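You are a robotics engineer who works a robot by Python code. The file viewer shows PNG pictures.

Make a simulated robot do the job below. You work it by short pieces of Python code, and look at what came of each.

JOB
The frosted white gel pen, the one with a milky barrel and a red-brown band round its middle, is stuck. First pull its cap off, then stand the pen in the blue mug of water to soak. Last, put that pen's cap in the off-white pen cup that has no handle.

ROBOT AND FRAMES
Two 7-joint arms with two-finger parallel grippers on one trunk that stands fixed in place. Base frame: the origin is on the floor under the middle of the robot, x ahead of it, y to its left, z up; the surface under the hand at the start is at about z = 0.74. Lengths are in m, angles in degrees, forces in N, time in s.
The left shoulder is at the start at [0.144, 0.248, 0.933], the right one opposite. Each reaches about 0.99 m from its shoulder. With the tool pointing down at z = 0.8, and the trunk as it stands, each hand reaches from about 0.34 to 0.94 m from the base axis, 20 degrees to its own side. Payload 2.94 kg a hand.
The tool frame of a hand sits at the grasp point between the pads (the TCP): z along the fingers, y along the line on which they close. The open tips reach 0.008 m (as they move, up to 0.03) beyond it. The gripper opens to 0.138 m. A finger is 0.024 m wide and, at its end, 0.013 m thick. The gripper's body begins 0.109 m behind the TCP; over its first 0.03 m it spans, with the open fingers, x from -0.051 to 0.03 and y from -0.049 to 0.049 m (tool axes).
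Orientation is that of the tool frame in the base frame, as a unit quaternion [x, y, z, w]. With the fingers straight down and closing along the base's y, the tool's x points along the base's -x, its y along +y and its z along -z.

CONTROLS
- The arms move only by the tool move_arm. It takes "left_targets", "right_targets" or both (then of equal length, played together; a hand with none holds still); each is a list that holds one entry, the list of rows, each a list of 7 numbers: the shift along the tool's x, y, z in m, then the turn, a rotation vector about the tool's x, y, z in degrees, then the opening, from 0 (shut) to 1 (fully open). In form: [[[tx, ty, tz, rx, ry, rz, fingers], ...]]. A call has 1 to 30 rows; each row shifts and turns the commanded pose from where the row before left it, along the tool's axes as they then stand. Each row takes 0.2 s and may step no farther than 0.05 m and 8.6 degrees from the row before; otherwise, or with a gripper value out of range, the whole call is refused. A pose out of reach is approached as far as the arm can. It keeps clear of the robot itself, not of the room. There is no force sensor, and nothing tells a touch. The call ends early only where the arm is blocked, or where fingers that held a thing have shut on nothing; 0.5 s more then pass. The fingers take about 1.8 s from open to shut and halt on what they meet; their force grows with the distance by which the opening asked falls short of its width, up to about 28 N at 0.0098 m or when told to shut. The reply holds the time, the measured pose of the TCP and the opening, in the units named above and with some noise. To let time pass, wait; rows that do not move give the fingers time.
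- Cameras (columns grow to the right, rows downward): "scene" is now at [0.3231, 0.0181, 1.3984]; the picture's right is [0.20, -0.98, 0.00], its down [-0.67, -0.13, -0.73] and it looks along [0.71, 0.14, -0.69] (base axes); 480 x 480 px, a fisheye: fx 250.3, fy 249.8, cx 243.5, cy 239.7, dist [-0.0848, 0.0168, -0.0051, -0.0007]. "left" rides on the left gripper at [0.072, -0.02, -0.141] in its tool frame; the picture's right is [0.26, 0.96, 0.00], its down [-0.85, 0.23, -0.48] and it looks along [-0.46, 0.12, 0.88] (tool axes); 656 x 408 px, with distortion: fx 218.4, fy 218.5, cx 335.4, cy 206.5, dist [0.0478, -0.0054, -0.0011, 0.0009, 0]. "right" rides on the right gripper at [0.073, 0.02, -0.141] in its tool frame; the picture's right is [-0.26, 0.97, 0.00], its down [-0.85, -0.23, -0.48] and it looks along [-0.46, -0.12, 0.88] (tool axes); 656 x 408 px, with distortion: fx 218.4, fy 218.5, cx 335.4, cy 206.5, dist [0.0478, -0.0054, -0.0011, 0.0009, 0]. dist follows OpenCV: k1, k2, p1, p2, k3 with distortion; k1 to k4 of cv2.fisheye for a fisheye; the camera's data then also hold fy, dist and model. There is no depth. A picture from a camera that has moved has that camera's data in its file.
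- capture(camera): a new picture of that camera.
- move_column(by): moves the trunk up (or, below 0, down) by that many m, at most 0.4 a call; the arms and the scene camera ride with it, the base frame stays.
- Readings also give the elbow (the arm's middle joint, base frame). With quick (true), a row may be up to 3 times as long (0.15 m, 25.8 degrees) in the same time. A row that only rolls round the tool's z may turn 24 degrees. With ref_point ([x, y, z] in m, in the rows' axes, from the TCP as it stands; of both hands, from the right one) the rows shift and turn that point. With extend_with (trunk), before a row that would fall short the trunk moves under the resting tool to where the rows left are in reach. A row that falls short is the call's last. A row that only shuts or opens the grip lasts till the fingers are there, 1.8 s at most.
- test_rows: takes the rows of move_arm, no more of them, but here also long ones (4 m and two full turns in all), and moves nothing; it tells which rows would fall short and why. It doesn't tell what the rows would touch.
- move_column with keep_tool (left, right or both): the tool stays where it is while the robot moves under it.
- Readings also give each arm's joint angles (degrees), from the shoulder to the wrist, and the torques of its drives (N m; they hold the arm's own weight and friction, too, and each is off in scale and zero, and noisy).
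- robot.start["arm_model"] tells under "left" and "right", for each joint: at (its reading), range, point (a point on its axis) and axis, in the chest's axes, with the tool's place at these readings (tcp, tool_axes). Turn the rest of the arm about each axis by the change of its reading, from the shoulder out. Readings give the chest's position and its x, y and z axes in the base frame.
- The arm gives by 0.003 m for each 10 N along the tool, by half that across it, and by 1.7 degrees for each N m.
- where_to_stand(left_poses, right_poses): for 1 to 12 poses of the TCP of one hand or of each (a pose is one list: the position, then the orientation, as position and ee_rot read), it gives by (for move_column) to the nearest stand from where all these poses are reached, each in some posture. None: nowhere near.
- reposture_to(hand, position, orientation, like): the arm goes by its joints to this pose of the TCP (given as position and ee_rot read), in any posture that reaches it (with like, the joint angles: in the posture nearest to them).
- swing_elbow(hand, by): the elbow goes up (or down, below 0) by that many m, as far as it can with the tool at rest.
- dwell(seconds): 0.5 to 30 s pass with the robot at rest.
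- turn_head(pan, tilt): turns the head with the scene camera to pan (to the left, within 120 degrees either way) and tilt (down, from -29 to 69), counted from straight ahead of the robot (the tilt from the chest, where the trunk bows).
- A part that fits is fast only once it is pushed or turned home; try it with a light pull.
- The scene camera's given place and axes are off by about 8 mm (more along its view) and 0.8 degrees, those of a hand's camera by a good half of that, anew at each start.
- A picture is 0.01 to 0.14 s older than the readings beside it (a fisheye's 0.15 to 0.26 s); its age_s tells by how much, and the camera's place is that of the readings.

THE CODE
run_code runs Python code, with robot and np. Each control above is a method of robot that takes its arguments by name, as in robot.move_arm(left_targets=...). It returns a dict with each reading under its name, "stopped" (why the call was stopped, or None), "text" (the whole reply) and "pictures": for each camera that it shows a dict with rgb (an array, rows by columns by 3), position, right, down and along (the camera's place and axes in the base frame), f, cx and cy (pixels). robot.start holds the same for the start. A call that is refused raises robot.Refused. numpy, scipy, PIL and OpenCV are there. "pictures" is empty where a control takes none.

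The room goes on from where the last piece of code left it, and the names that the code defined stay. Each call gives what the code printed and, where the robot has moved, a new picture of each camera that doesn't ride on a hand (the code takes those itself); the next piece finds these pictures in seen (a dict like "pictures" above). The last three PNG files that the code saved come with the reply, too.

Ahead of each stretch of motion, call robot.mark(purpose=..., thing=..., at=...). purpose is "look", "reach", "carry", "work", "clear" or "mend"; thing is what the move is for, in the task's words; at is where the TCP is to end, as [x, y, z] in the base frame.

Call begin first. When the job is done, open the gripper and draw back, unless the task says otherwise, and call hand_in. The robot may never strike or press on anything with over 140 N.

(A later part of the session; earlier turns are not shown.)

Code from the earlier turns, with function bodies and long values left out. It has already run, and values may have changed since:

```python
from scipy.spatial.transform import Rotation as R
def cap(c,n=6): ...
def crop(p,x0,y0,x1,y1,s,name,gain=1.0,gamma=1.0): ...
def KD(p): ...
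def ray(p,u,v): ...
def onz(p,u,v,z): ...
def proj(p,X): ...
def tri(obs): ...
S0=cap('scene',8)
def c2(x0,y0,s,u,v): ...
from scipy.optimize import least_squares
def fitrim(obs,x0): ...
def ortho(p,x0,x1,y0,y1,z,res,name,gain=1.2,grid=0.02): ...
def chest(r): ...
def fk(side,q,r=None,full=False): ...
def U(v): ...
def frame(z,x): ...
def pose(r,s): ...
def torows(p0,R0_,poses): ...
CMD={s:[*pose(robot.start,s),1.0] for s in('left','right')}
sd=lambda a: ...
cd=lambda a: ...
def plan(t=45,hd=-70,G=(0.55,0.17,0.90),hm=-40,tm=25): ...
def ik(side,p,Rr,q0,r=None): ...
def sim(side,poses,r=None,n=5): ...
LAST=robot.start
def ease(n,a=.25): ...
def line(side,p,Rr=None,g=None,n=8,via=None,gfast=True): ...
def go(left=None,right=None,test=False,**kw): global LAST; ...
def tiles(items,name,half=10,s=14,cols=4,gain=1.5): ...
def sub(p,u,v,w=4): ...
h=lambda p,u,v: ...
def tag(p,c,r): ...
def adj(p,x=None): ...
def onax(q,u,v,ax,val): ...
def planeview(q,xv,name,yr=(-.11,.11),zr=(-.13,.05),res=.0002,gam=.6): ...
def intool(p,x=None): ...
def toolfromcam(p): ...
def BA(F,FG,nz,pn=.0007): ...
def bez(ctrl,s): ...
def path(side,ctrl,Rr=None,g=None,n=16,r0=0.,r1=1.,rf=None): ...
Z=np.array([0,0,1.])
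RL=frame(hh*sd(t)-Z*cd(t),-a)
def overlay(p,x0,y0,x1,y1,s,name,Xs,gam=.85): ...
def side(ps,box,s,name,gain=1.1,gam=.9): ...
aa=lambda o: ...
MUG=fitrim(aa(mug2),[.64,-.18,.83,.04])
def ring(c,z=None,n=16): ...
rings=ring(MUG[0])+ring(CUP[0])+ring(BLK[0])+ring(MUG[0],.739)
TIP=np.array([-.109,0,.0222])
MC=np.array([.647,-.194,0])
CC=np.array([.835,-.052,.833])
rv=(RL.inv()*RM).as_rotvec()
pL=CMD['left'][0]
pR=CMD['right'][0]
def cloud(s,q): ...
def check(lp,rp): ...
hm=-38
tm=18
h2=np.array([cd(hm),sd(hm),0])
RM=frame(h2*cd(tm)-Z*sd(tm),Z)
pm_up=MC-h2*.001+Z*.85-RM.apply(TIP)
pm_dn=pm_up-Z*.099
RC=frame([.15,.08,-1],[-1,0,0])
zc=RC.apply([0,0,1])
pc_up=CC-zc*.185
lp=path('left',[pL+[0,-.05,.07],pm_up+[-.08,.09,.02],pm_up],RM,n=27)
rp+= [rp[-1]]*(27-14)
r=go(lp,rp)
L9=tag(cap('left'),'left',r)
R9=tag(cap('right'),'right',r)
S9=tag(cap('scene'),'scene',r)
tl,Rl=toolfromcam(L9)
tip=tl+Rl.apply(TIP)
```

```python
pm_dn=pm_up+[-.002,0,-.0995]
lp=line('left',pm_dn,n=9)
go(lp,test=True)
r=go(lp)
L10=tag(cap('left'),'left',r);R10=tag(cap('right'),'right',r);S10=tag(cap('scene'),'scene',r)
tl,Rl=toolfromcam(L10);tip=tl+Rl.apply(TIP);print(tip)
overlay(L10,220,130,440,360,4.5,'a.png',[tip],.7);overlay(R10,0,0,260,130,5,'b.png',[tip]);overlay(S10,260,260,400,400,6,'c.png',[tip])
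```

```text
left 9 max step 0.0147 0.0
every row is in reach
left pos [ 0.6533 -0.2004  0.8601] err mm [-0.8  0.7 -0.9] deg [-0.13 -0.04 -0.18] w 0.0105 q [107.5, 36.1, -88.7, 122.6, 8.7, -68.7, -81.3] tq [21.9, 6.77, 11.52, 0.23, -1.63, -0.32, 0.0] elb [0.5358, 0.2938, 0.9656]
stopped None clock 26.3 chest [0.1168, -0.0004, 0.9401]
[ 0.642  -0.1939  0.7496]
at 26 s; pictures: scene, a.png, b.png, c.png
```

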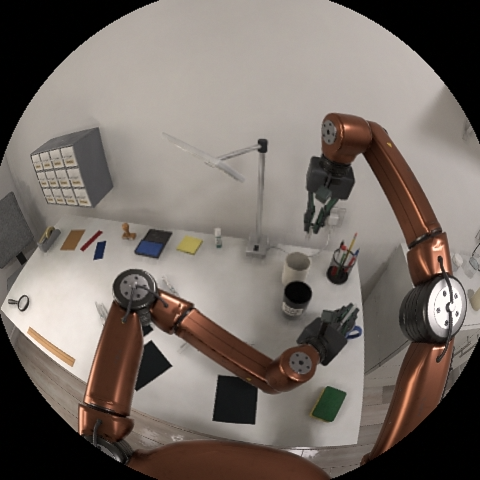

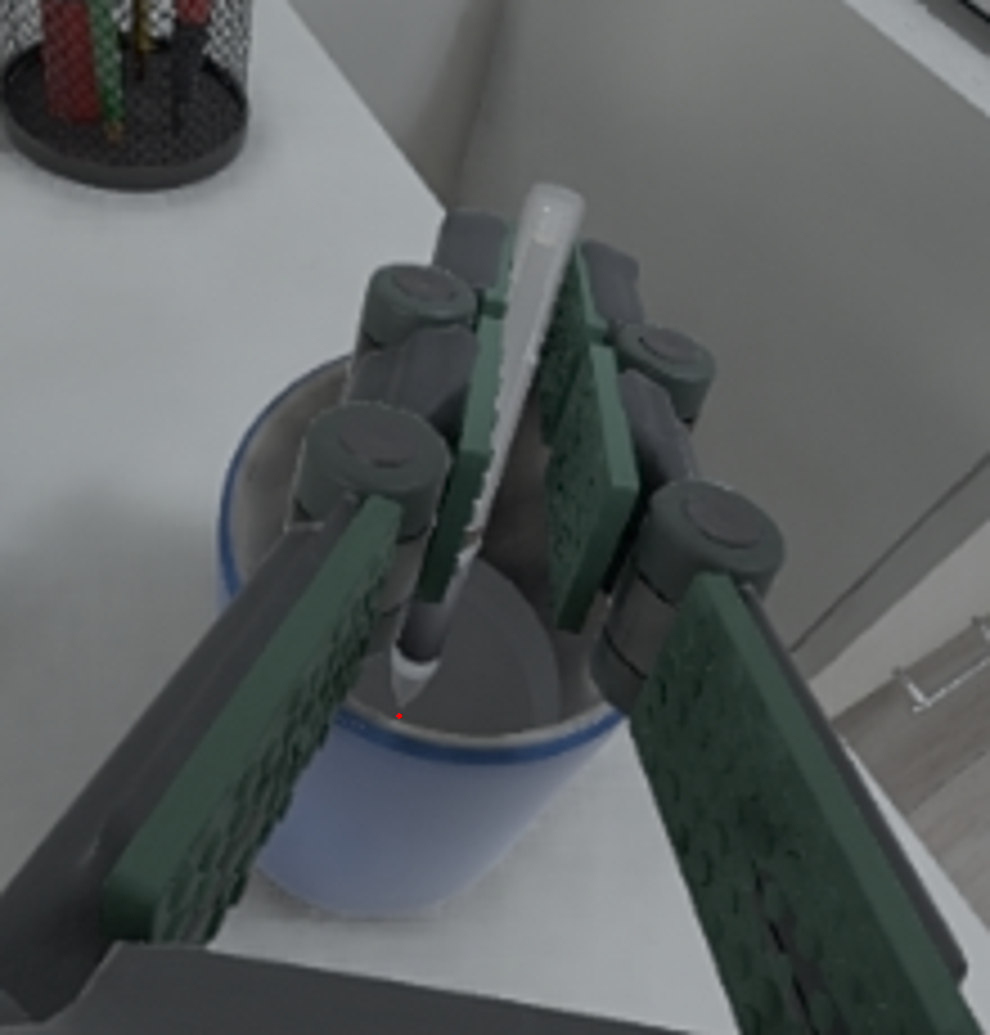

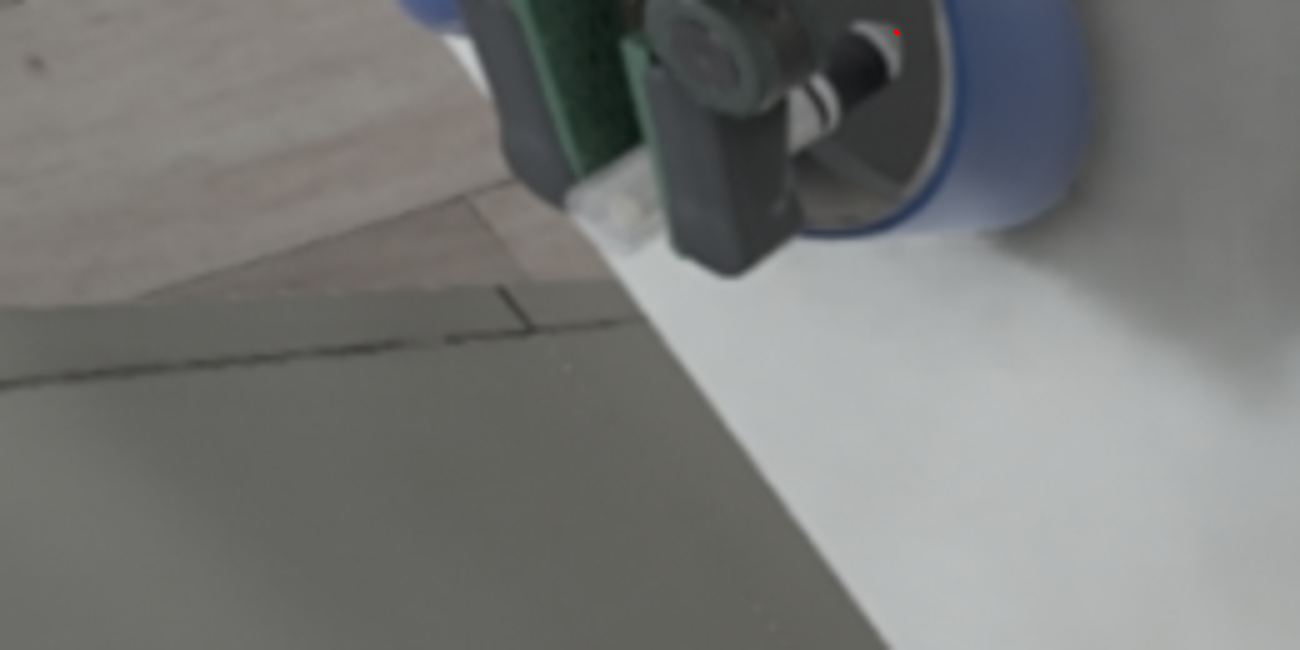

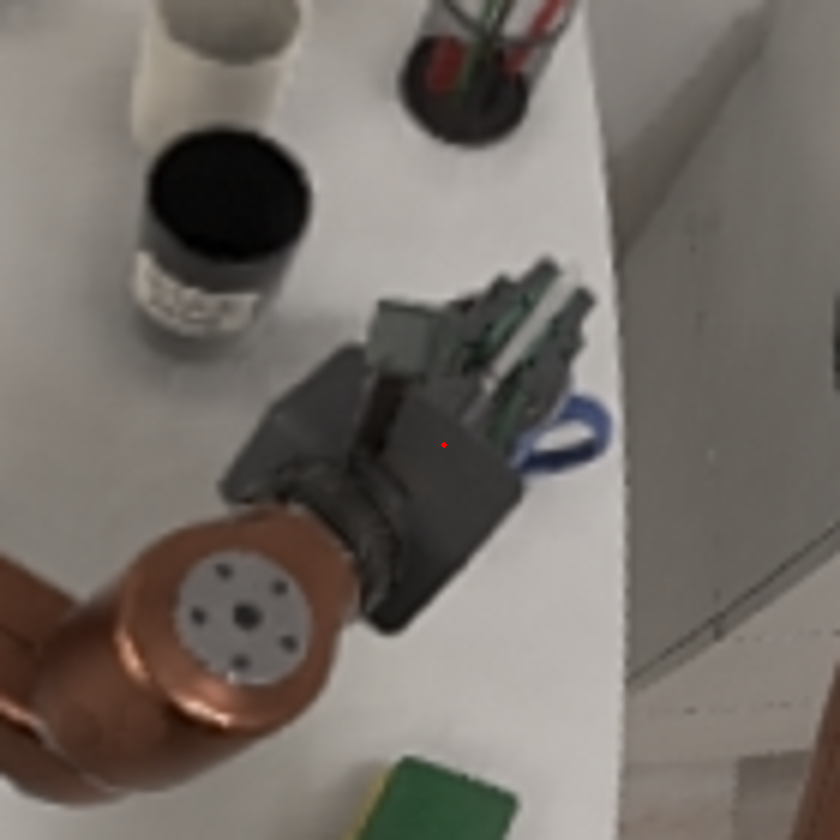

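```python
p=CMD['left'][0];zl=RM.apply([0,0,1]);pe=np.array([.565,-.07,.915])
lp=[(p,RM,.3)]+[(q,Rq,.3+.7*min(1,i/4)) for i,(q,Rq,g) in enumerate(path('left',[p-zl*.08,pe],RM,n=8))]
go(lp,test=True)
t=robot.test_rows(left_targets=[torows(*CMD['left'][:2],lp)])['text'];assert t=='every row is in reach'
robot.mark(purpose='clear',thing='frosted white gel pen',at=[float(x) for x in pe])
r=go(lp)
L11=tag(cap('left'),'left',r);R11=tag(cap('right'),'right',r);S11=tag(cap('scene'),'scene',r)
overlay(L11,0,0,656,408,2,'a.png',ring(MUG[0]),.7);overlay(R11,60,0,400,220,4,'b.png',ring([*CC,.0385]));crop(S11,260,240,400,380,6,'c.png')
```

```text
left 9 max step 0.0283 0.0
left hand would fall short: row 9 (row 9: joint 4, 7 at its end (1 is at the shoulder); short by 0.003 m and 0.0 degrees; another posture of the arm reaches the last pose; with extend_with the robot looks for a place from which the rows are in reach)
Traceback (most recent call last):
  File "code29", line 5, in <module>
    t=robot.test_rows(left_targets=[torows(*CMD['left'][:2],lp)])['text'];assert t=='every row is in reach'
                                                                                 ^^^^^^^^^^^^^^^^^^^^^^^^^^
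AssertionError
at 26 s; pictures: scene
```

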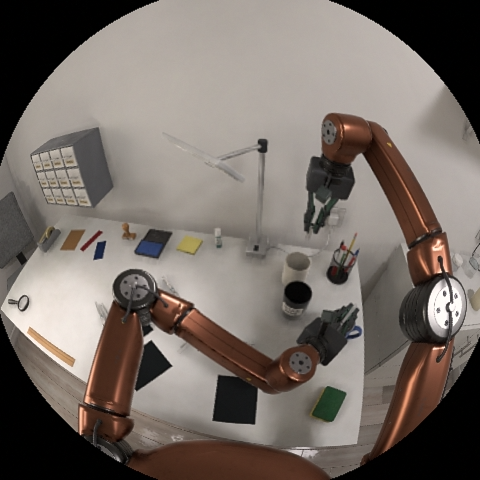

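```python
pe=np.array([.578,-.11,.91])
lp=[(p,RM,.3)]+[(q,Rq,.3+.7*min(1,i/4)) for i,(q,Rq,g) in enumerate(path('left',[p-zl*.07,pe],RM,n=7))]
t=robot.test_rows(left_targets=[torows(*CMD['left'][:2],lp)])['text'];print(t);assert t=='every row is in reach'
robot.mark(purpose='clear',thing='frosted white gel pen',at=[float(x) for x in pe])
r=go(lp)
L11=tag(cap('left'),'left',r);R11=tag(cap('right'),'right',r);S11=tag(cap('scene'),'scene',r)
overlay(L11,0,0,656,408,2,'a.png',ring(MUG[0]),.7);overlay(R11,60,0,400,220,4,'b.png',ring([*CC,.0385]));crop(S11,260,240,400,380,6,'c.png')
```

```text
every row is in reach
left pos [ 0.5747 -0.1106  0.9111] err mm [-3.3 -0.6  1.1] deg [ 0.36  0.01 -1.04] w 0.138 q [80.6, 31.4, -56.9, 143.8, 11.8, -91.8, -113.9] tq [17.96, 3.14, 8.93, 2.49, -1.54, 0.47, 0.02] elb [0.5016, 0.3195, 0.8019]
stopped stopped in row 8 (left hand): the arm was blocked; the commanded pose is now the measured one clock 29.6 chest [0.1166, -0.0004, 0.9403]
clock: 29.6
left_position: [0.5747, -0.1106, 0.9111]
left_ee_rot: [0.763, -0.272, 0.553, 0.194]
left_gripper_width: 0.138
left_joint angles: [80.6, 31.4, -56.9, 143.8, 11.8, -91.8, -113.9]
left_joint torques: [17.96, 3.14, 8.93, 2.49, -1.54, 0.47, 0.02]
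left_elbow: [0.5016, 0.3195, 0.8019]
right_position: [0.8068, -0.0655, 1.0155]
right_ee_rot: [0.004, 0.996, 0.041, 0.076]
right_gripper_width: 0.0122
right_joint angles: [133.2, 36.1, -83.2, 30.0, -73.4, 102.4, -154.4]
right_joint torques: [29.88, 8.42, 4.5, -4.68, 1.25, -0.31, 0.0]
right_elbow: [0.5003, -0.2496, 1.1327]
left joints allow a turn about the tool's z of: [60.0, -130.0]
trunk travel left (down, up): [-0.111, 0.623]
chest position: [0.1166, -0.0004, 0.9403]
chest axes: [[0.9464, 0.0002, -0.3229], [-0.0002, 1.0, 0.0], [0.3229, 0.0, 0.9464]]
head pan, tilt: [11.4, 43.2]
stopped in row 8 (left hand): the arm was blocked; the commanded pose is now the measured one
at 30 s; pictures: scene, a.png, b.png, c.png
```

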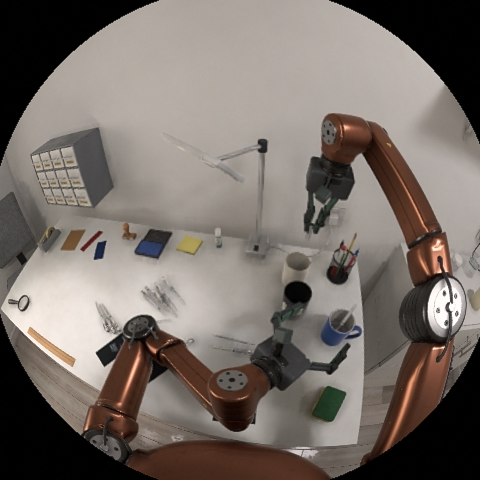

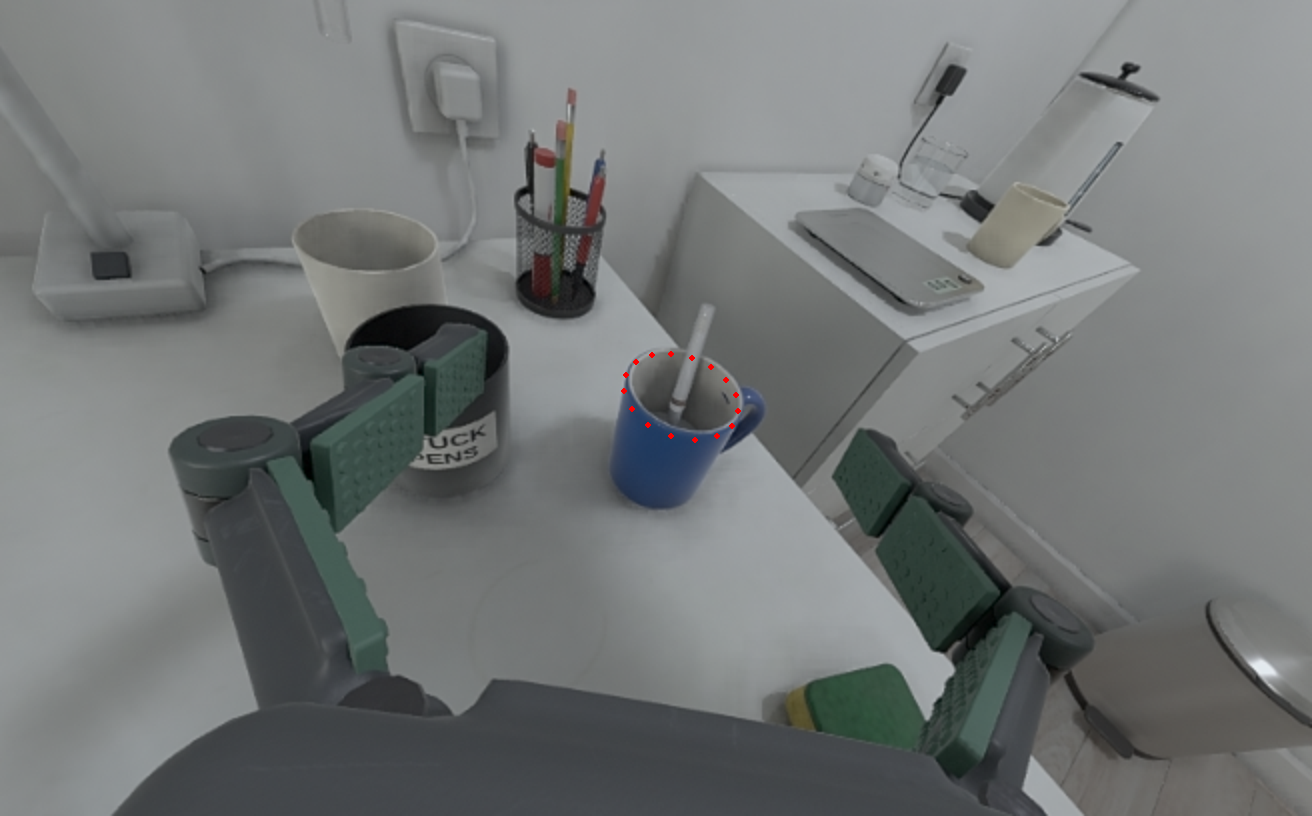

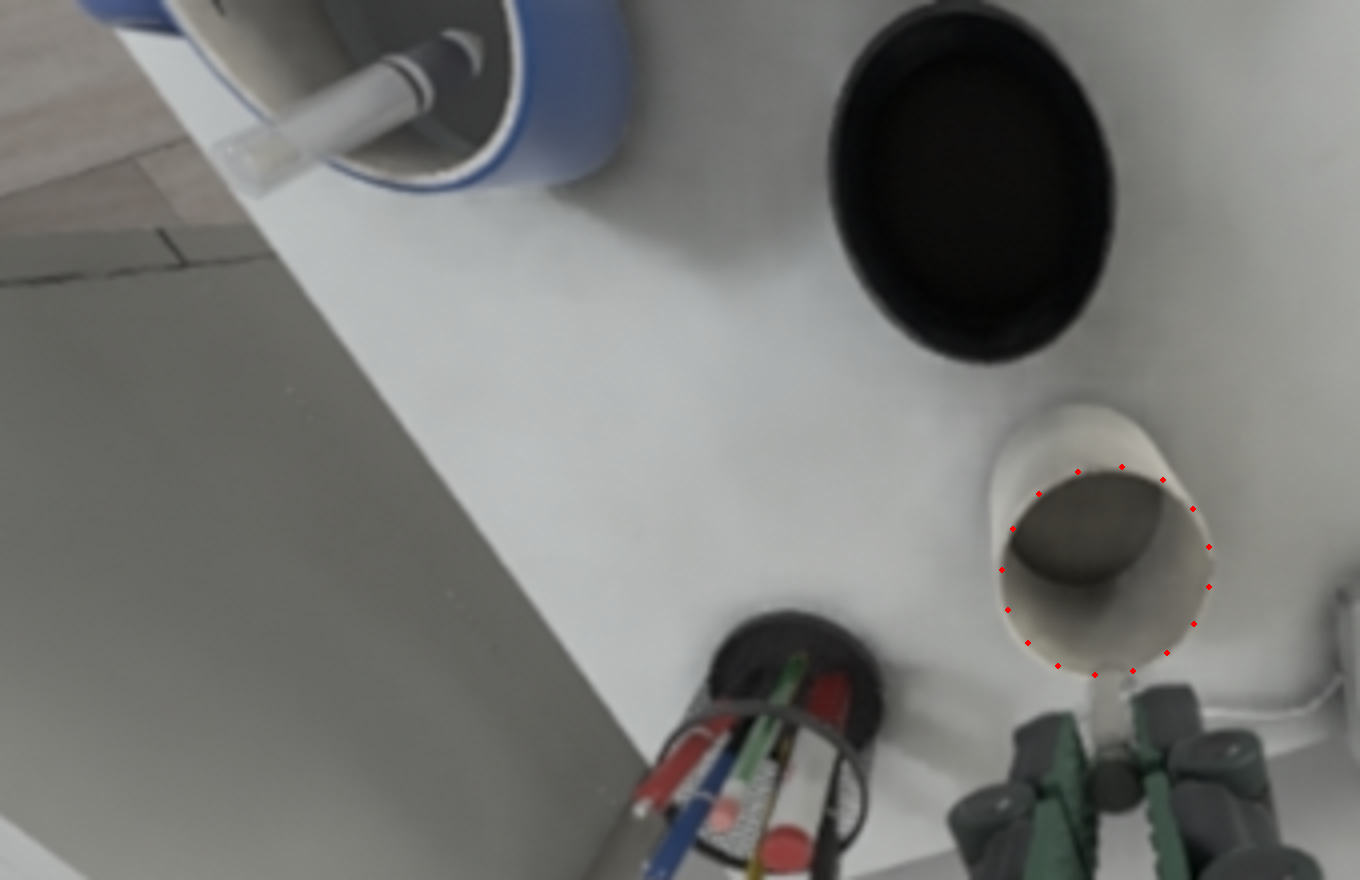

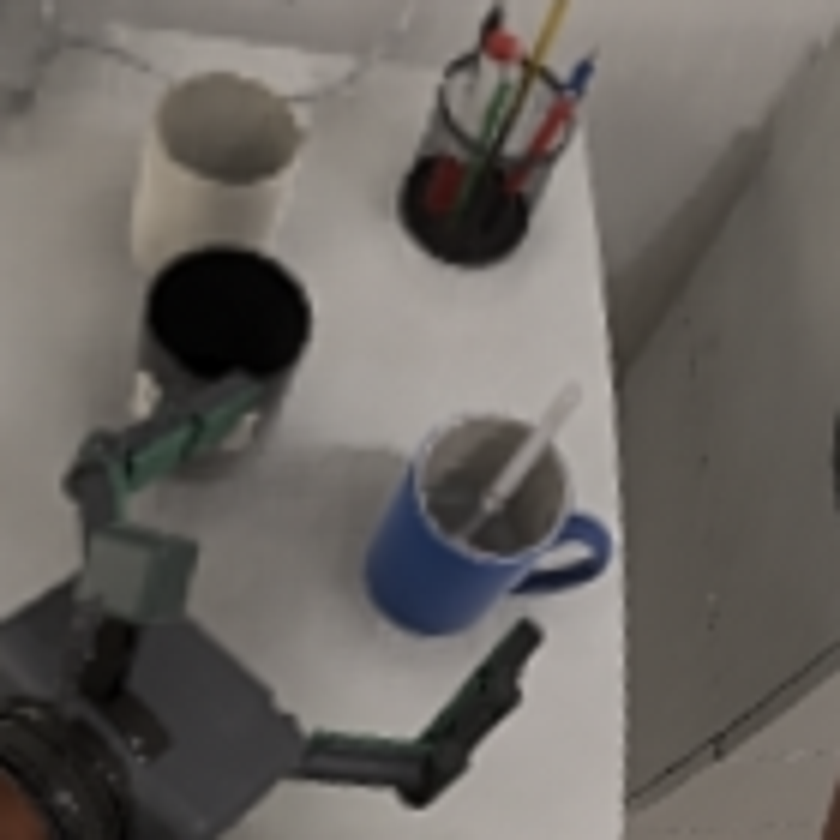

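```python
CMD['left']=[*pose(LAST,'left'),1.0]
crop(S11,70,270,230,400,7,'a.png');crop(S0,70,270,230,400,7,'b.png')
q0=np.array(LAST['left_joint angles']);pq,Rq=fk('left',q0,LAST)
def withelbow(p,Rm,z,q):
    def f(q):
        a_,b_,J=fk('left',q,LAST,True);return np.r_[(a_-p)*100,R.from_matrix(b_@Rm.T).as_rotvec()*20,(J[3][2]-z)*100]
    return least_squares(f,q).x
q=q0
for z in(.80,.83,.86,.9,.95,1.0):
    q=withelbow(pq,Rq,z,q);print(z,q.round(1),fk('left',q,LAST,True)[2][[3,5]].round(3).tolist())
```

```text
0.8 [  80.    30.7  -56.3  143.7   11.6  -92.1 -114.8] [[0.5, 0.316, 0.8], [0.385, 0.042, 0.992]]
0.83 [  83.8   34.7  -59.9  144.1   12.7  -89.9 -109.4] [[0.508, 0.332, 0.83], [0.385, 0.042, 0.992]]
0.86 [  87.7   38.2  -63.6  144.4   13.5  -87.7 -104.4] [[0.513, 0.345, 0.86], [0.385, 0.042, 0.992]]
0.9 [ 93.2  42.2 -68.9 144.7  14.2 -84.8 -98. ] [[0.517, 0.358, 0.9], [0.385, 0.042, 0.992]]
0.95 [100.6  46.4 -76.2 145.   14.3 -81.  -90.2] [[0.517, 0.368, 0.95], [0.385, 0.042, 0.992]]
1.0 [108.7  49.5 -84.3 145.1  13.9 -77.3 -82.5] [[0.512, 0.373, 1.0], [0.385, 0.042, 0.992]]
at 30 s; pictures: a.png, b.png
```

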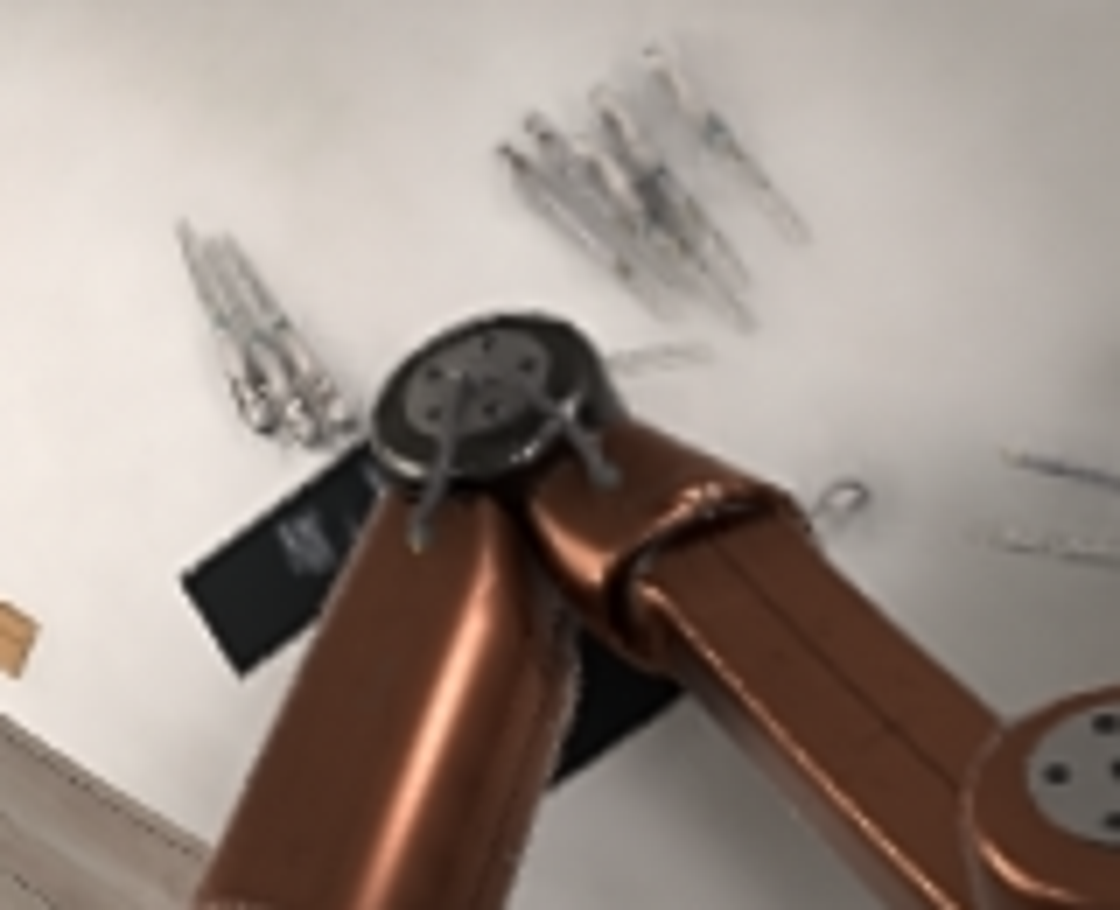

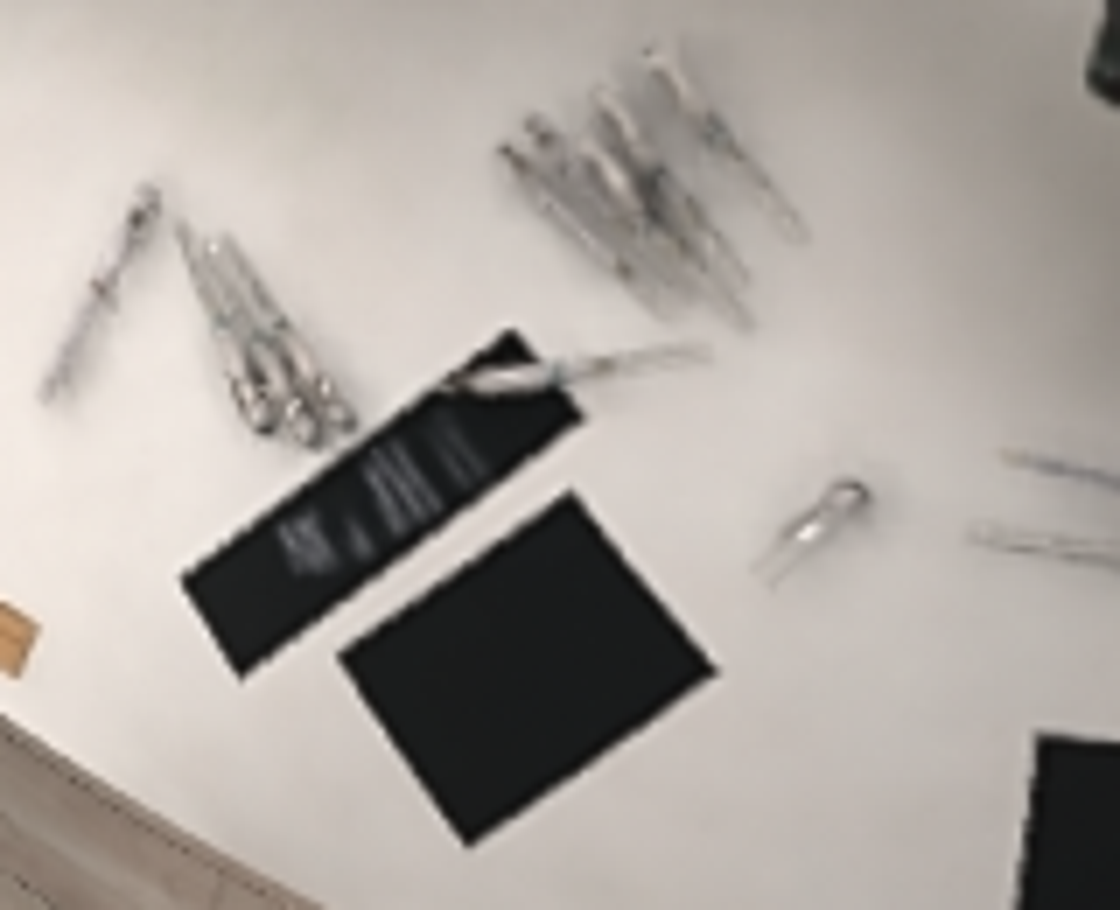

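```python
pn=CMD['left'][0]+np.array([.018,-.012,.02])
qn=withelbow(pn,RM.as_matrix(),.98,q);print(qn.round(1))
for s_ in np.linspace(0,1,6):
    a_,b_,J=fk('left',q0+(qn-q0)*s_,LAST,True);print(a_.round(3),J[3].round(3))
assert qn[3]<142
robot.mark(purpose='mend',thing='left elbow, low over the desk',at=[float(x) for x in pn])
r=robot.reposture_to(hand='left',position=[float(x) for x in pn],orientation=[float(x) for x in RM.as_quat()],like=[float(x) for x in qn]);LAST=r
print(r['text']);CMD['left']=[*pose(r,'left'),1.0]
S12=tag(cap('scene'),'scene',r);L12=tag(cap('left'),'left',r)
crop(S12,70,270,230,400,7,'a.png');crop(L12,0,0,656,408,2,'b.png',1,.7)
```

```text
[105.5  46.6 -76.8 141.7  17.8 -78.7 -88. ]
[ 0.576 -0.111  0.912] [0.502 0.319 0.805]
[ 0.574 -0.121  0.916] [0.512 0.327 0.84 ]
[ 0.575 -0.127  0.92 ] [0.519 0.335 0.875]
[ 0.578 -0.129  0.923] [0.522 0.343 0.911]
[ 0.584 -0.127  0.926] [0.522 0.352 0.946]
[ 0.593 -0.123  0.931] [0.518 0.361 0.98 ]
clock: 31.3
left_position: [0.592, -0.1224, 0.9307]
left_ee_rot: [0.765, -0.262, 0.557, 0.191]
left_gripper_width: 0.138
left_joint angles: [105.5, 46.3, -76.5, 141.7, 17.8, -79.2, -88.1]
left_joint torques: [19.26, 6.15, 10.62, -0.15, -1.6, -0.14, 0.06]
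left_elbow: [0.5202, 0.358, 0.9791]
right_position: [0.807, -0.0654, 1.0157]
right_ee_rot: [0.004, 0.996, 0.041, 0.076]
right_gripper_width: 0.0122
right_joint angles: [133.3, 36.1, -83.2, 29.9, -73.5, 102.4, -154.4]
right_joint torques: [30.26, 8.73, 4.41, -3.99, 1.17, -0.25, 0.09]
right_elbow: [0.5003, -0.2496, 1.1327]
trunk travel left (down, up): [-0.111, 0.623]
chest position: [0.1177, 0.0009, 0.9397]
chest axes: [[0.9462, 0.0, -0.3235], [0.0, 1.0, 0.0], [0.3235, 0.0, 0.9462]]
head pan, tilt: [11.4, 43.2]
at 31 s; pictures: scene, a.png, b.png
```

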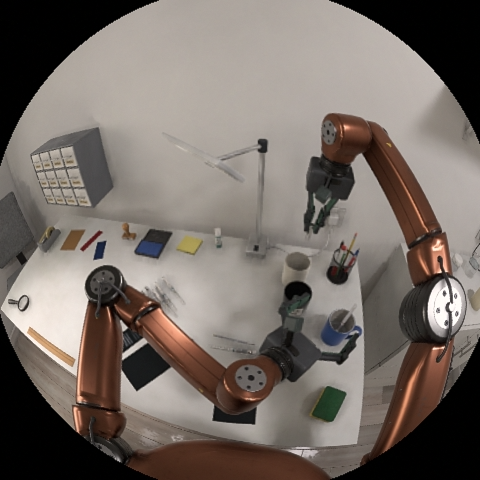

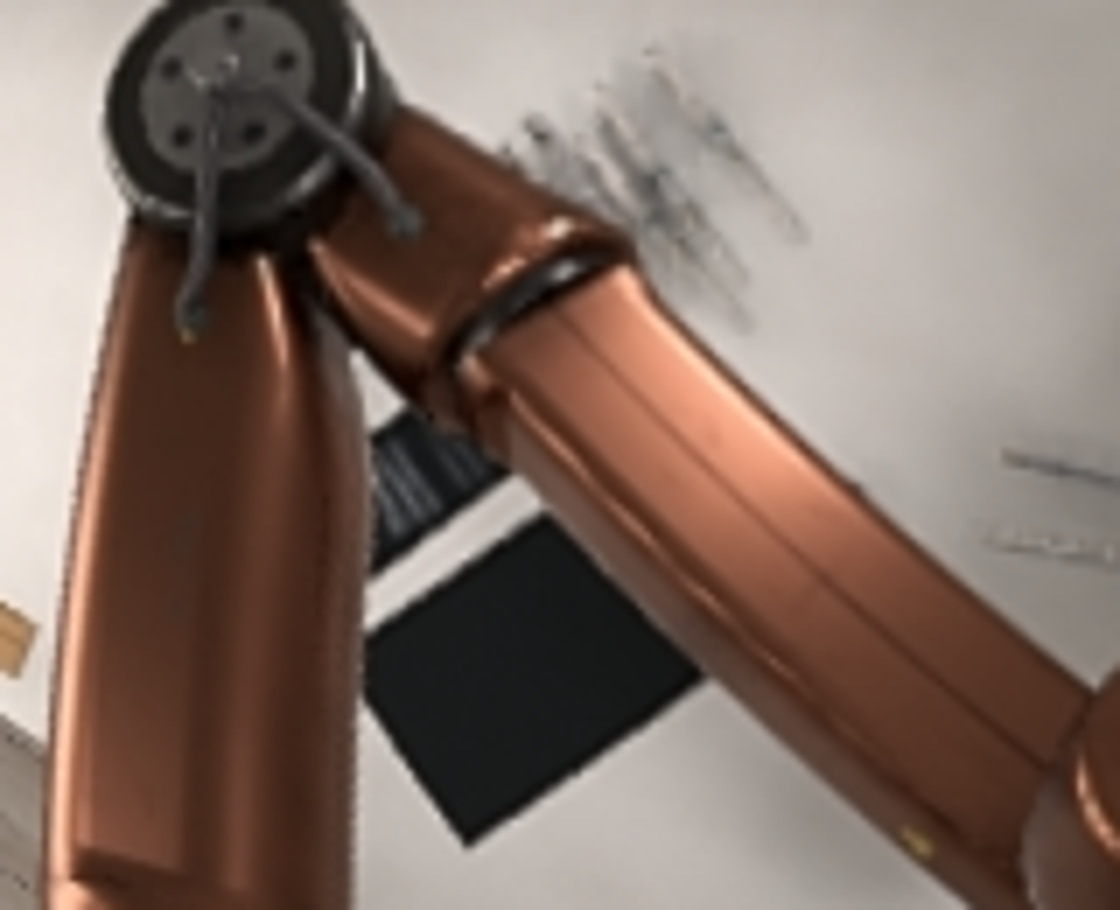

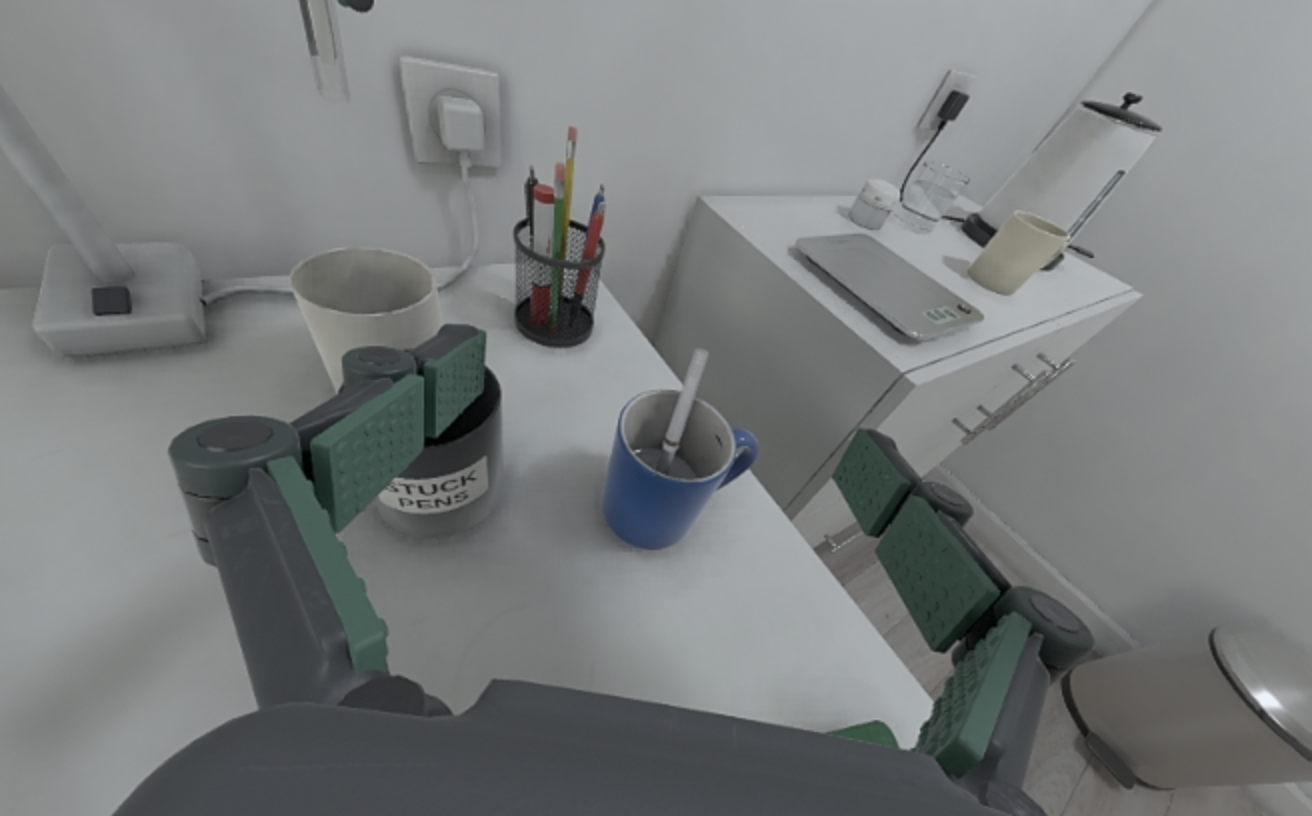

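```python
CC=np.array([.836,-.052,.834]);pc=CC-zc*.009
rp=line('right',pc,n=10)
check([tuple(CMD['left'])]*10,rp[1:]+rp[-1:])
t=robot.test_rows(right_targets=[torows(*CMD['right'][:2],rp)])['text'];print(t);assert t=='every row is in reach'
robot.mark(purpose='carry',thing="the pen's cap",at=[float(x) for x in pc])
r=go(right=rp)
L13=tag(cap('left'),'left',r);R13=tag(cap('right'),'right',r)
crop(L13,80,0,380,230,4,'a.png',1,.7);crop(R13,220,80,460,300,4.5,'b.png',1,.8)
```

```text
0 clear 0.131 [30, 12] tip [ 0.582 -0.115  0.82 ] lowL 0.815 Lwr [0.4  0.03 1.01] Lel [0.52 0.36 0.98] Rwr [ 0.77 -0.09  1.25] [105.  46. -76. 142.  18. -80. -88.] -153.0
2 clear 0.127 [30, 13] tip [ 0.582 -0.115  0.82 ] lowL 0.815 Lwr [0.4  0.03 1.01] Lel [0.52 0.36 0.98] Rwr [ 0.78 -0.08  1.21] [105.  46. -76. 142.  18. -80. -88.] -150.0
4 clear 0.115 [32, 13] tip [ 0.582 -0.115  0.82 ] lowL 0.815 Lwr [0.4  0.03 1.01] Lel [0.52 0.36 0.97] Rwr [ 0.79 -0.08  1.16] [105.  46. -76. 142.  18. -80. -89.] -149.0
6 clear 0.093 [32, 13] tip [ 0.582 -0.115  0.82 ] lowL 0.815 Lwr [0.4  0.03 1.01] Lel [0.52 0.36 0.97] Rwr [ 0.79 -0.07  1.11] [105.  46. -76. 142.  18. -80. -89.] -148.0
8 clear 0.083 [32, 13] tip [ 0.582 -0.115  0.82 ] lowL 0.815 Lwr [0.4  0.03 1.01] Lel [0.52 0.36 0.97] Rwr [ 0.8  -0.07  1.1 ] [104.  46. -76. 142.  18. -80. -89.] -147.0
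every row is in reach
right pos [ 0.8361 -0.0505  0.8431] err mm [1.4 2.2 0.2] deg [ 0.15 -0.22 -0.12] w 0.0122 q [119.6, 37.6, -83.2, 43.5, -76.7, 87.2, -147.5] tq [30.86, 9.19, 6.78, -3.89, 1.25, -0.47, -0.05] elb [0.5264, -0.2827, 1.0467]
stopped None clock 33.9 chest [0.1177, 0.0009, 0.9398]
at 34 s; pictures: scene, a.png, b.png
```

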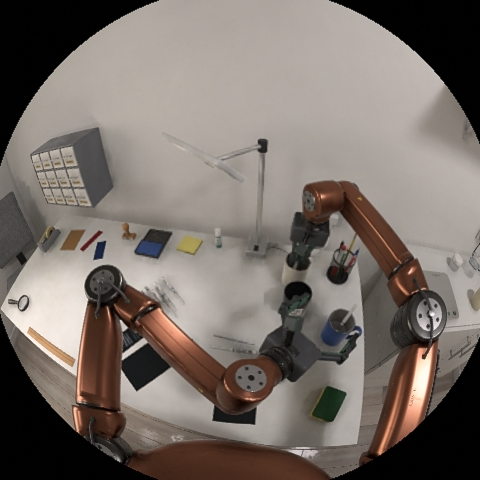

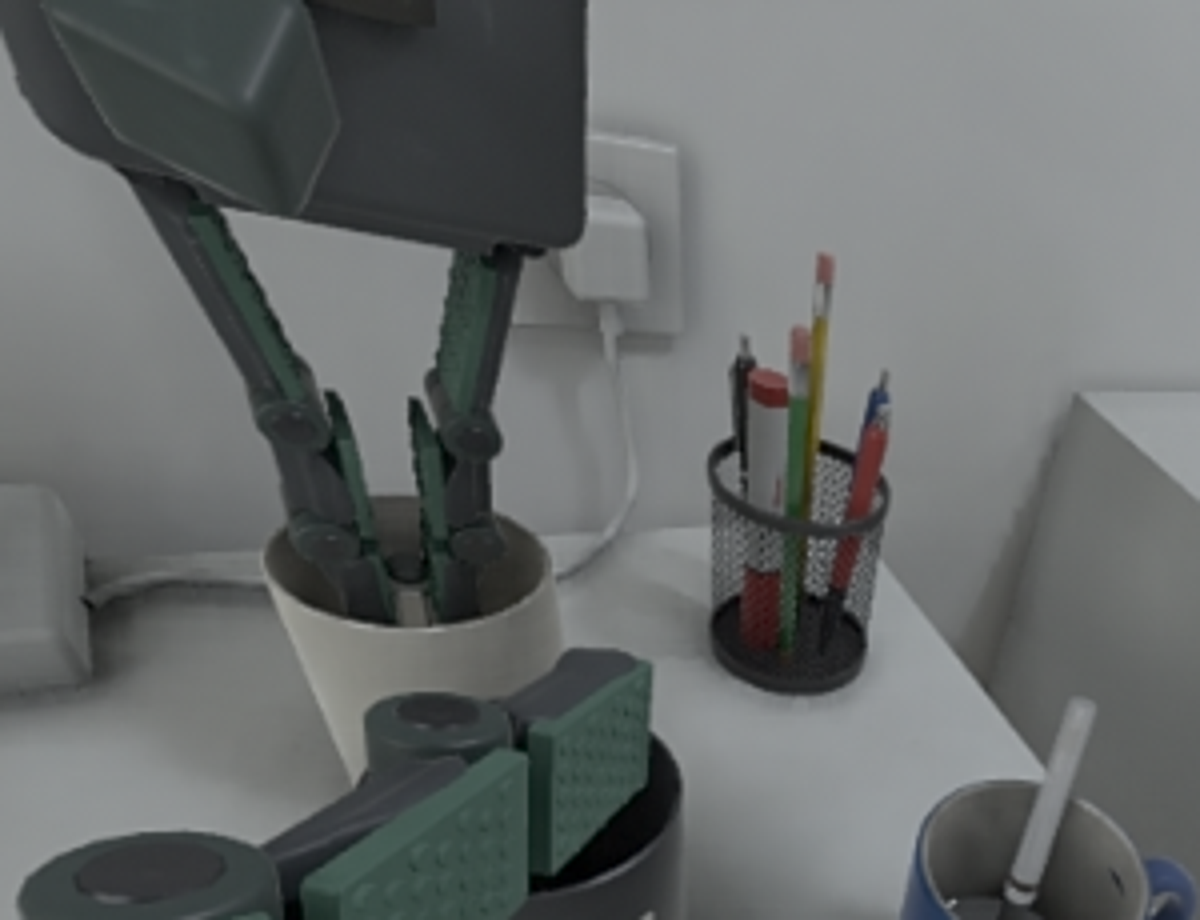

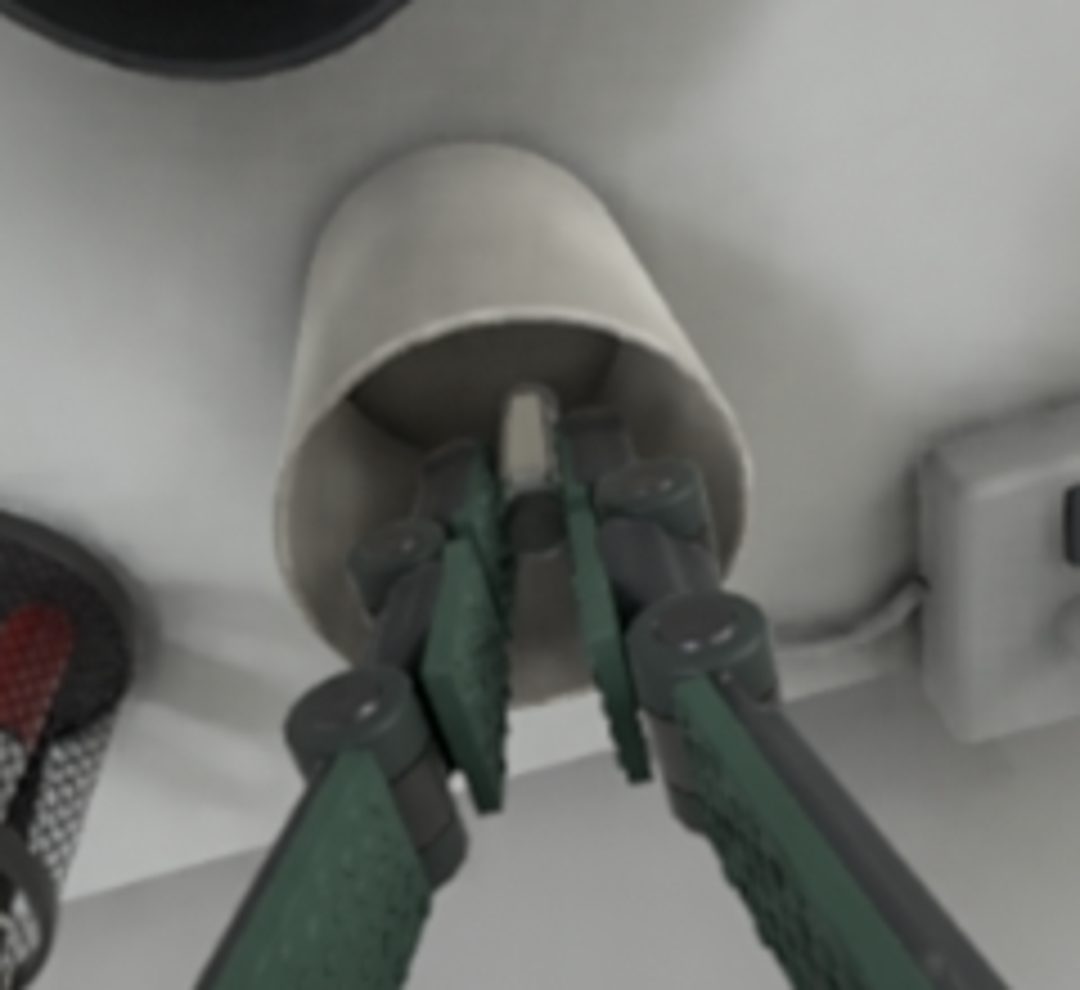

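```python
pe=pc+np.array([-.005,-.005,.15])
rp=[(pc,RC,.19),(pc,RC,.19)]+[(q_,Rq_,.19 if q_[2]<.91 else 1.0) for q_,Rq_,g in line('right',pe,n=8)]
t=robot.test_rows(right_targets=[torows(*CMD['right'][:2],rp)])['text'];print(t);assert t=='every row is in reach'
robot.mark(purpose='clear',thing="the pen's cap",at=[float(x) for x in pe])
r=go(right=rp)
L14=tag(cap('left'),'left',r);R14=tag(cap('right'),'right',r);S14=tag(cap('scene'),'scene',r)
crop(L14,0,0,656,408,2,'a.png',1,.7);crop(R14,280,70,390,180,9,'b.png',1,.65);side([S0,S14],(0,200,400,450),2.2,'c.png',1,1)
```

```text
every row is in reach
right pos [ 0.8301 -0.056   0.9915] err mm [ 0.4  1.7 -1.4] deg [ 0.15  0.01 -0.11] w 0.138 q [131.5, 30.9, -82.6, 21.2, -75.3, 101.5, -158.8] tq [29.99, 9.97, 3.89, -3.01, 1.24, -0.47, 0.08] elb [0.5044, -0.2213, 1.113]
stopped None clock 36.9 chest [0.1177, 0.0009, 0.9398]
at 37 s; pictures: scene, a.png, b.png, c.png
```

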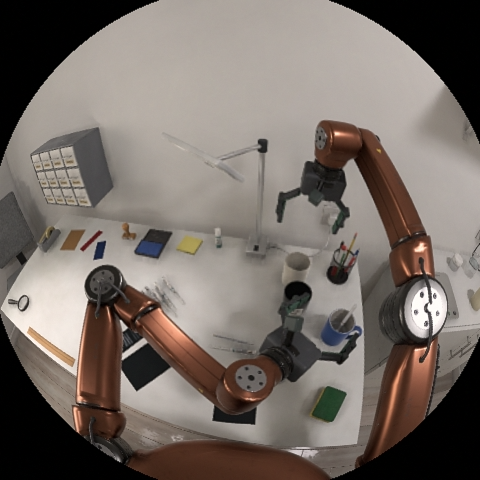

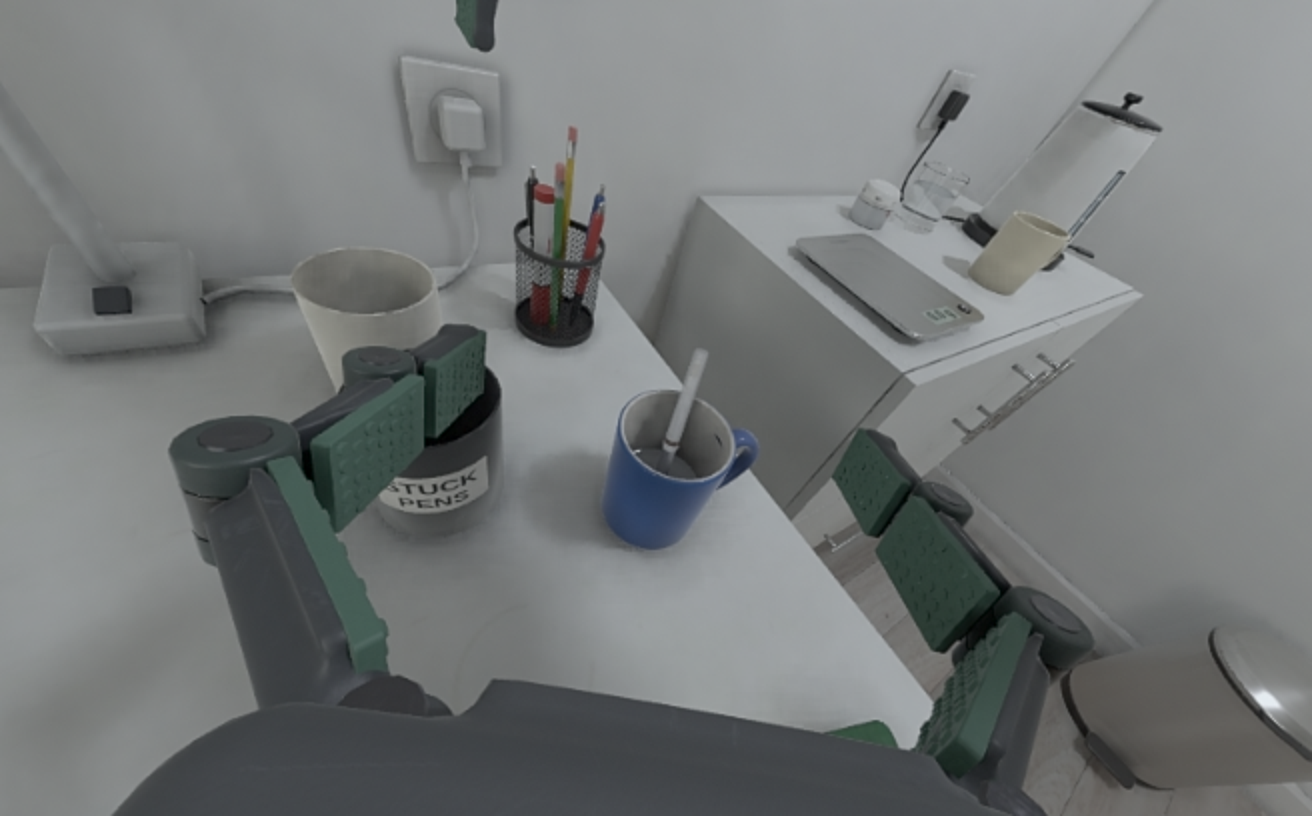

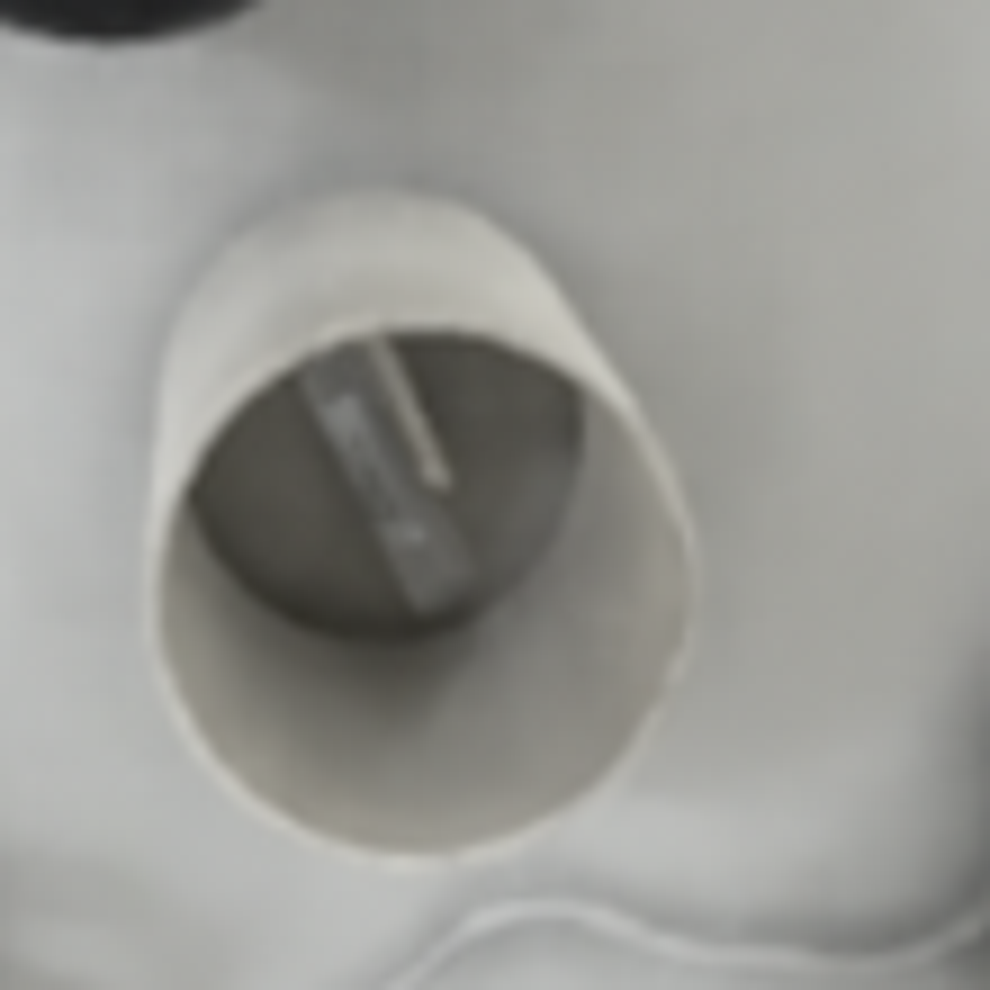

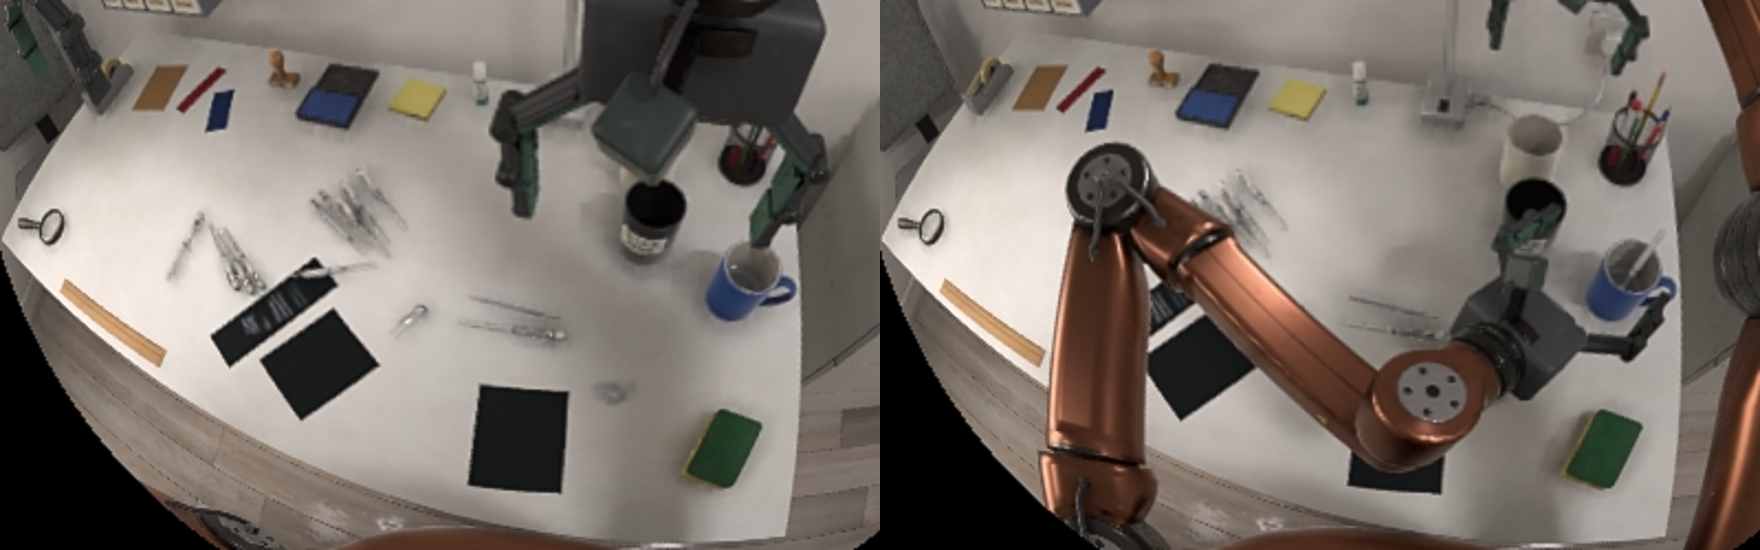

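Request:
hand_in()

```text
Handed in.
```

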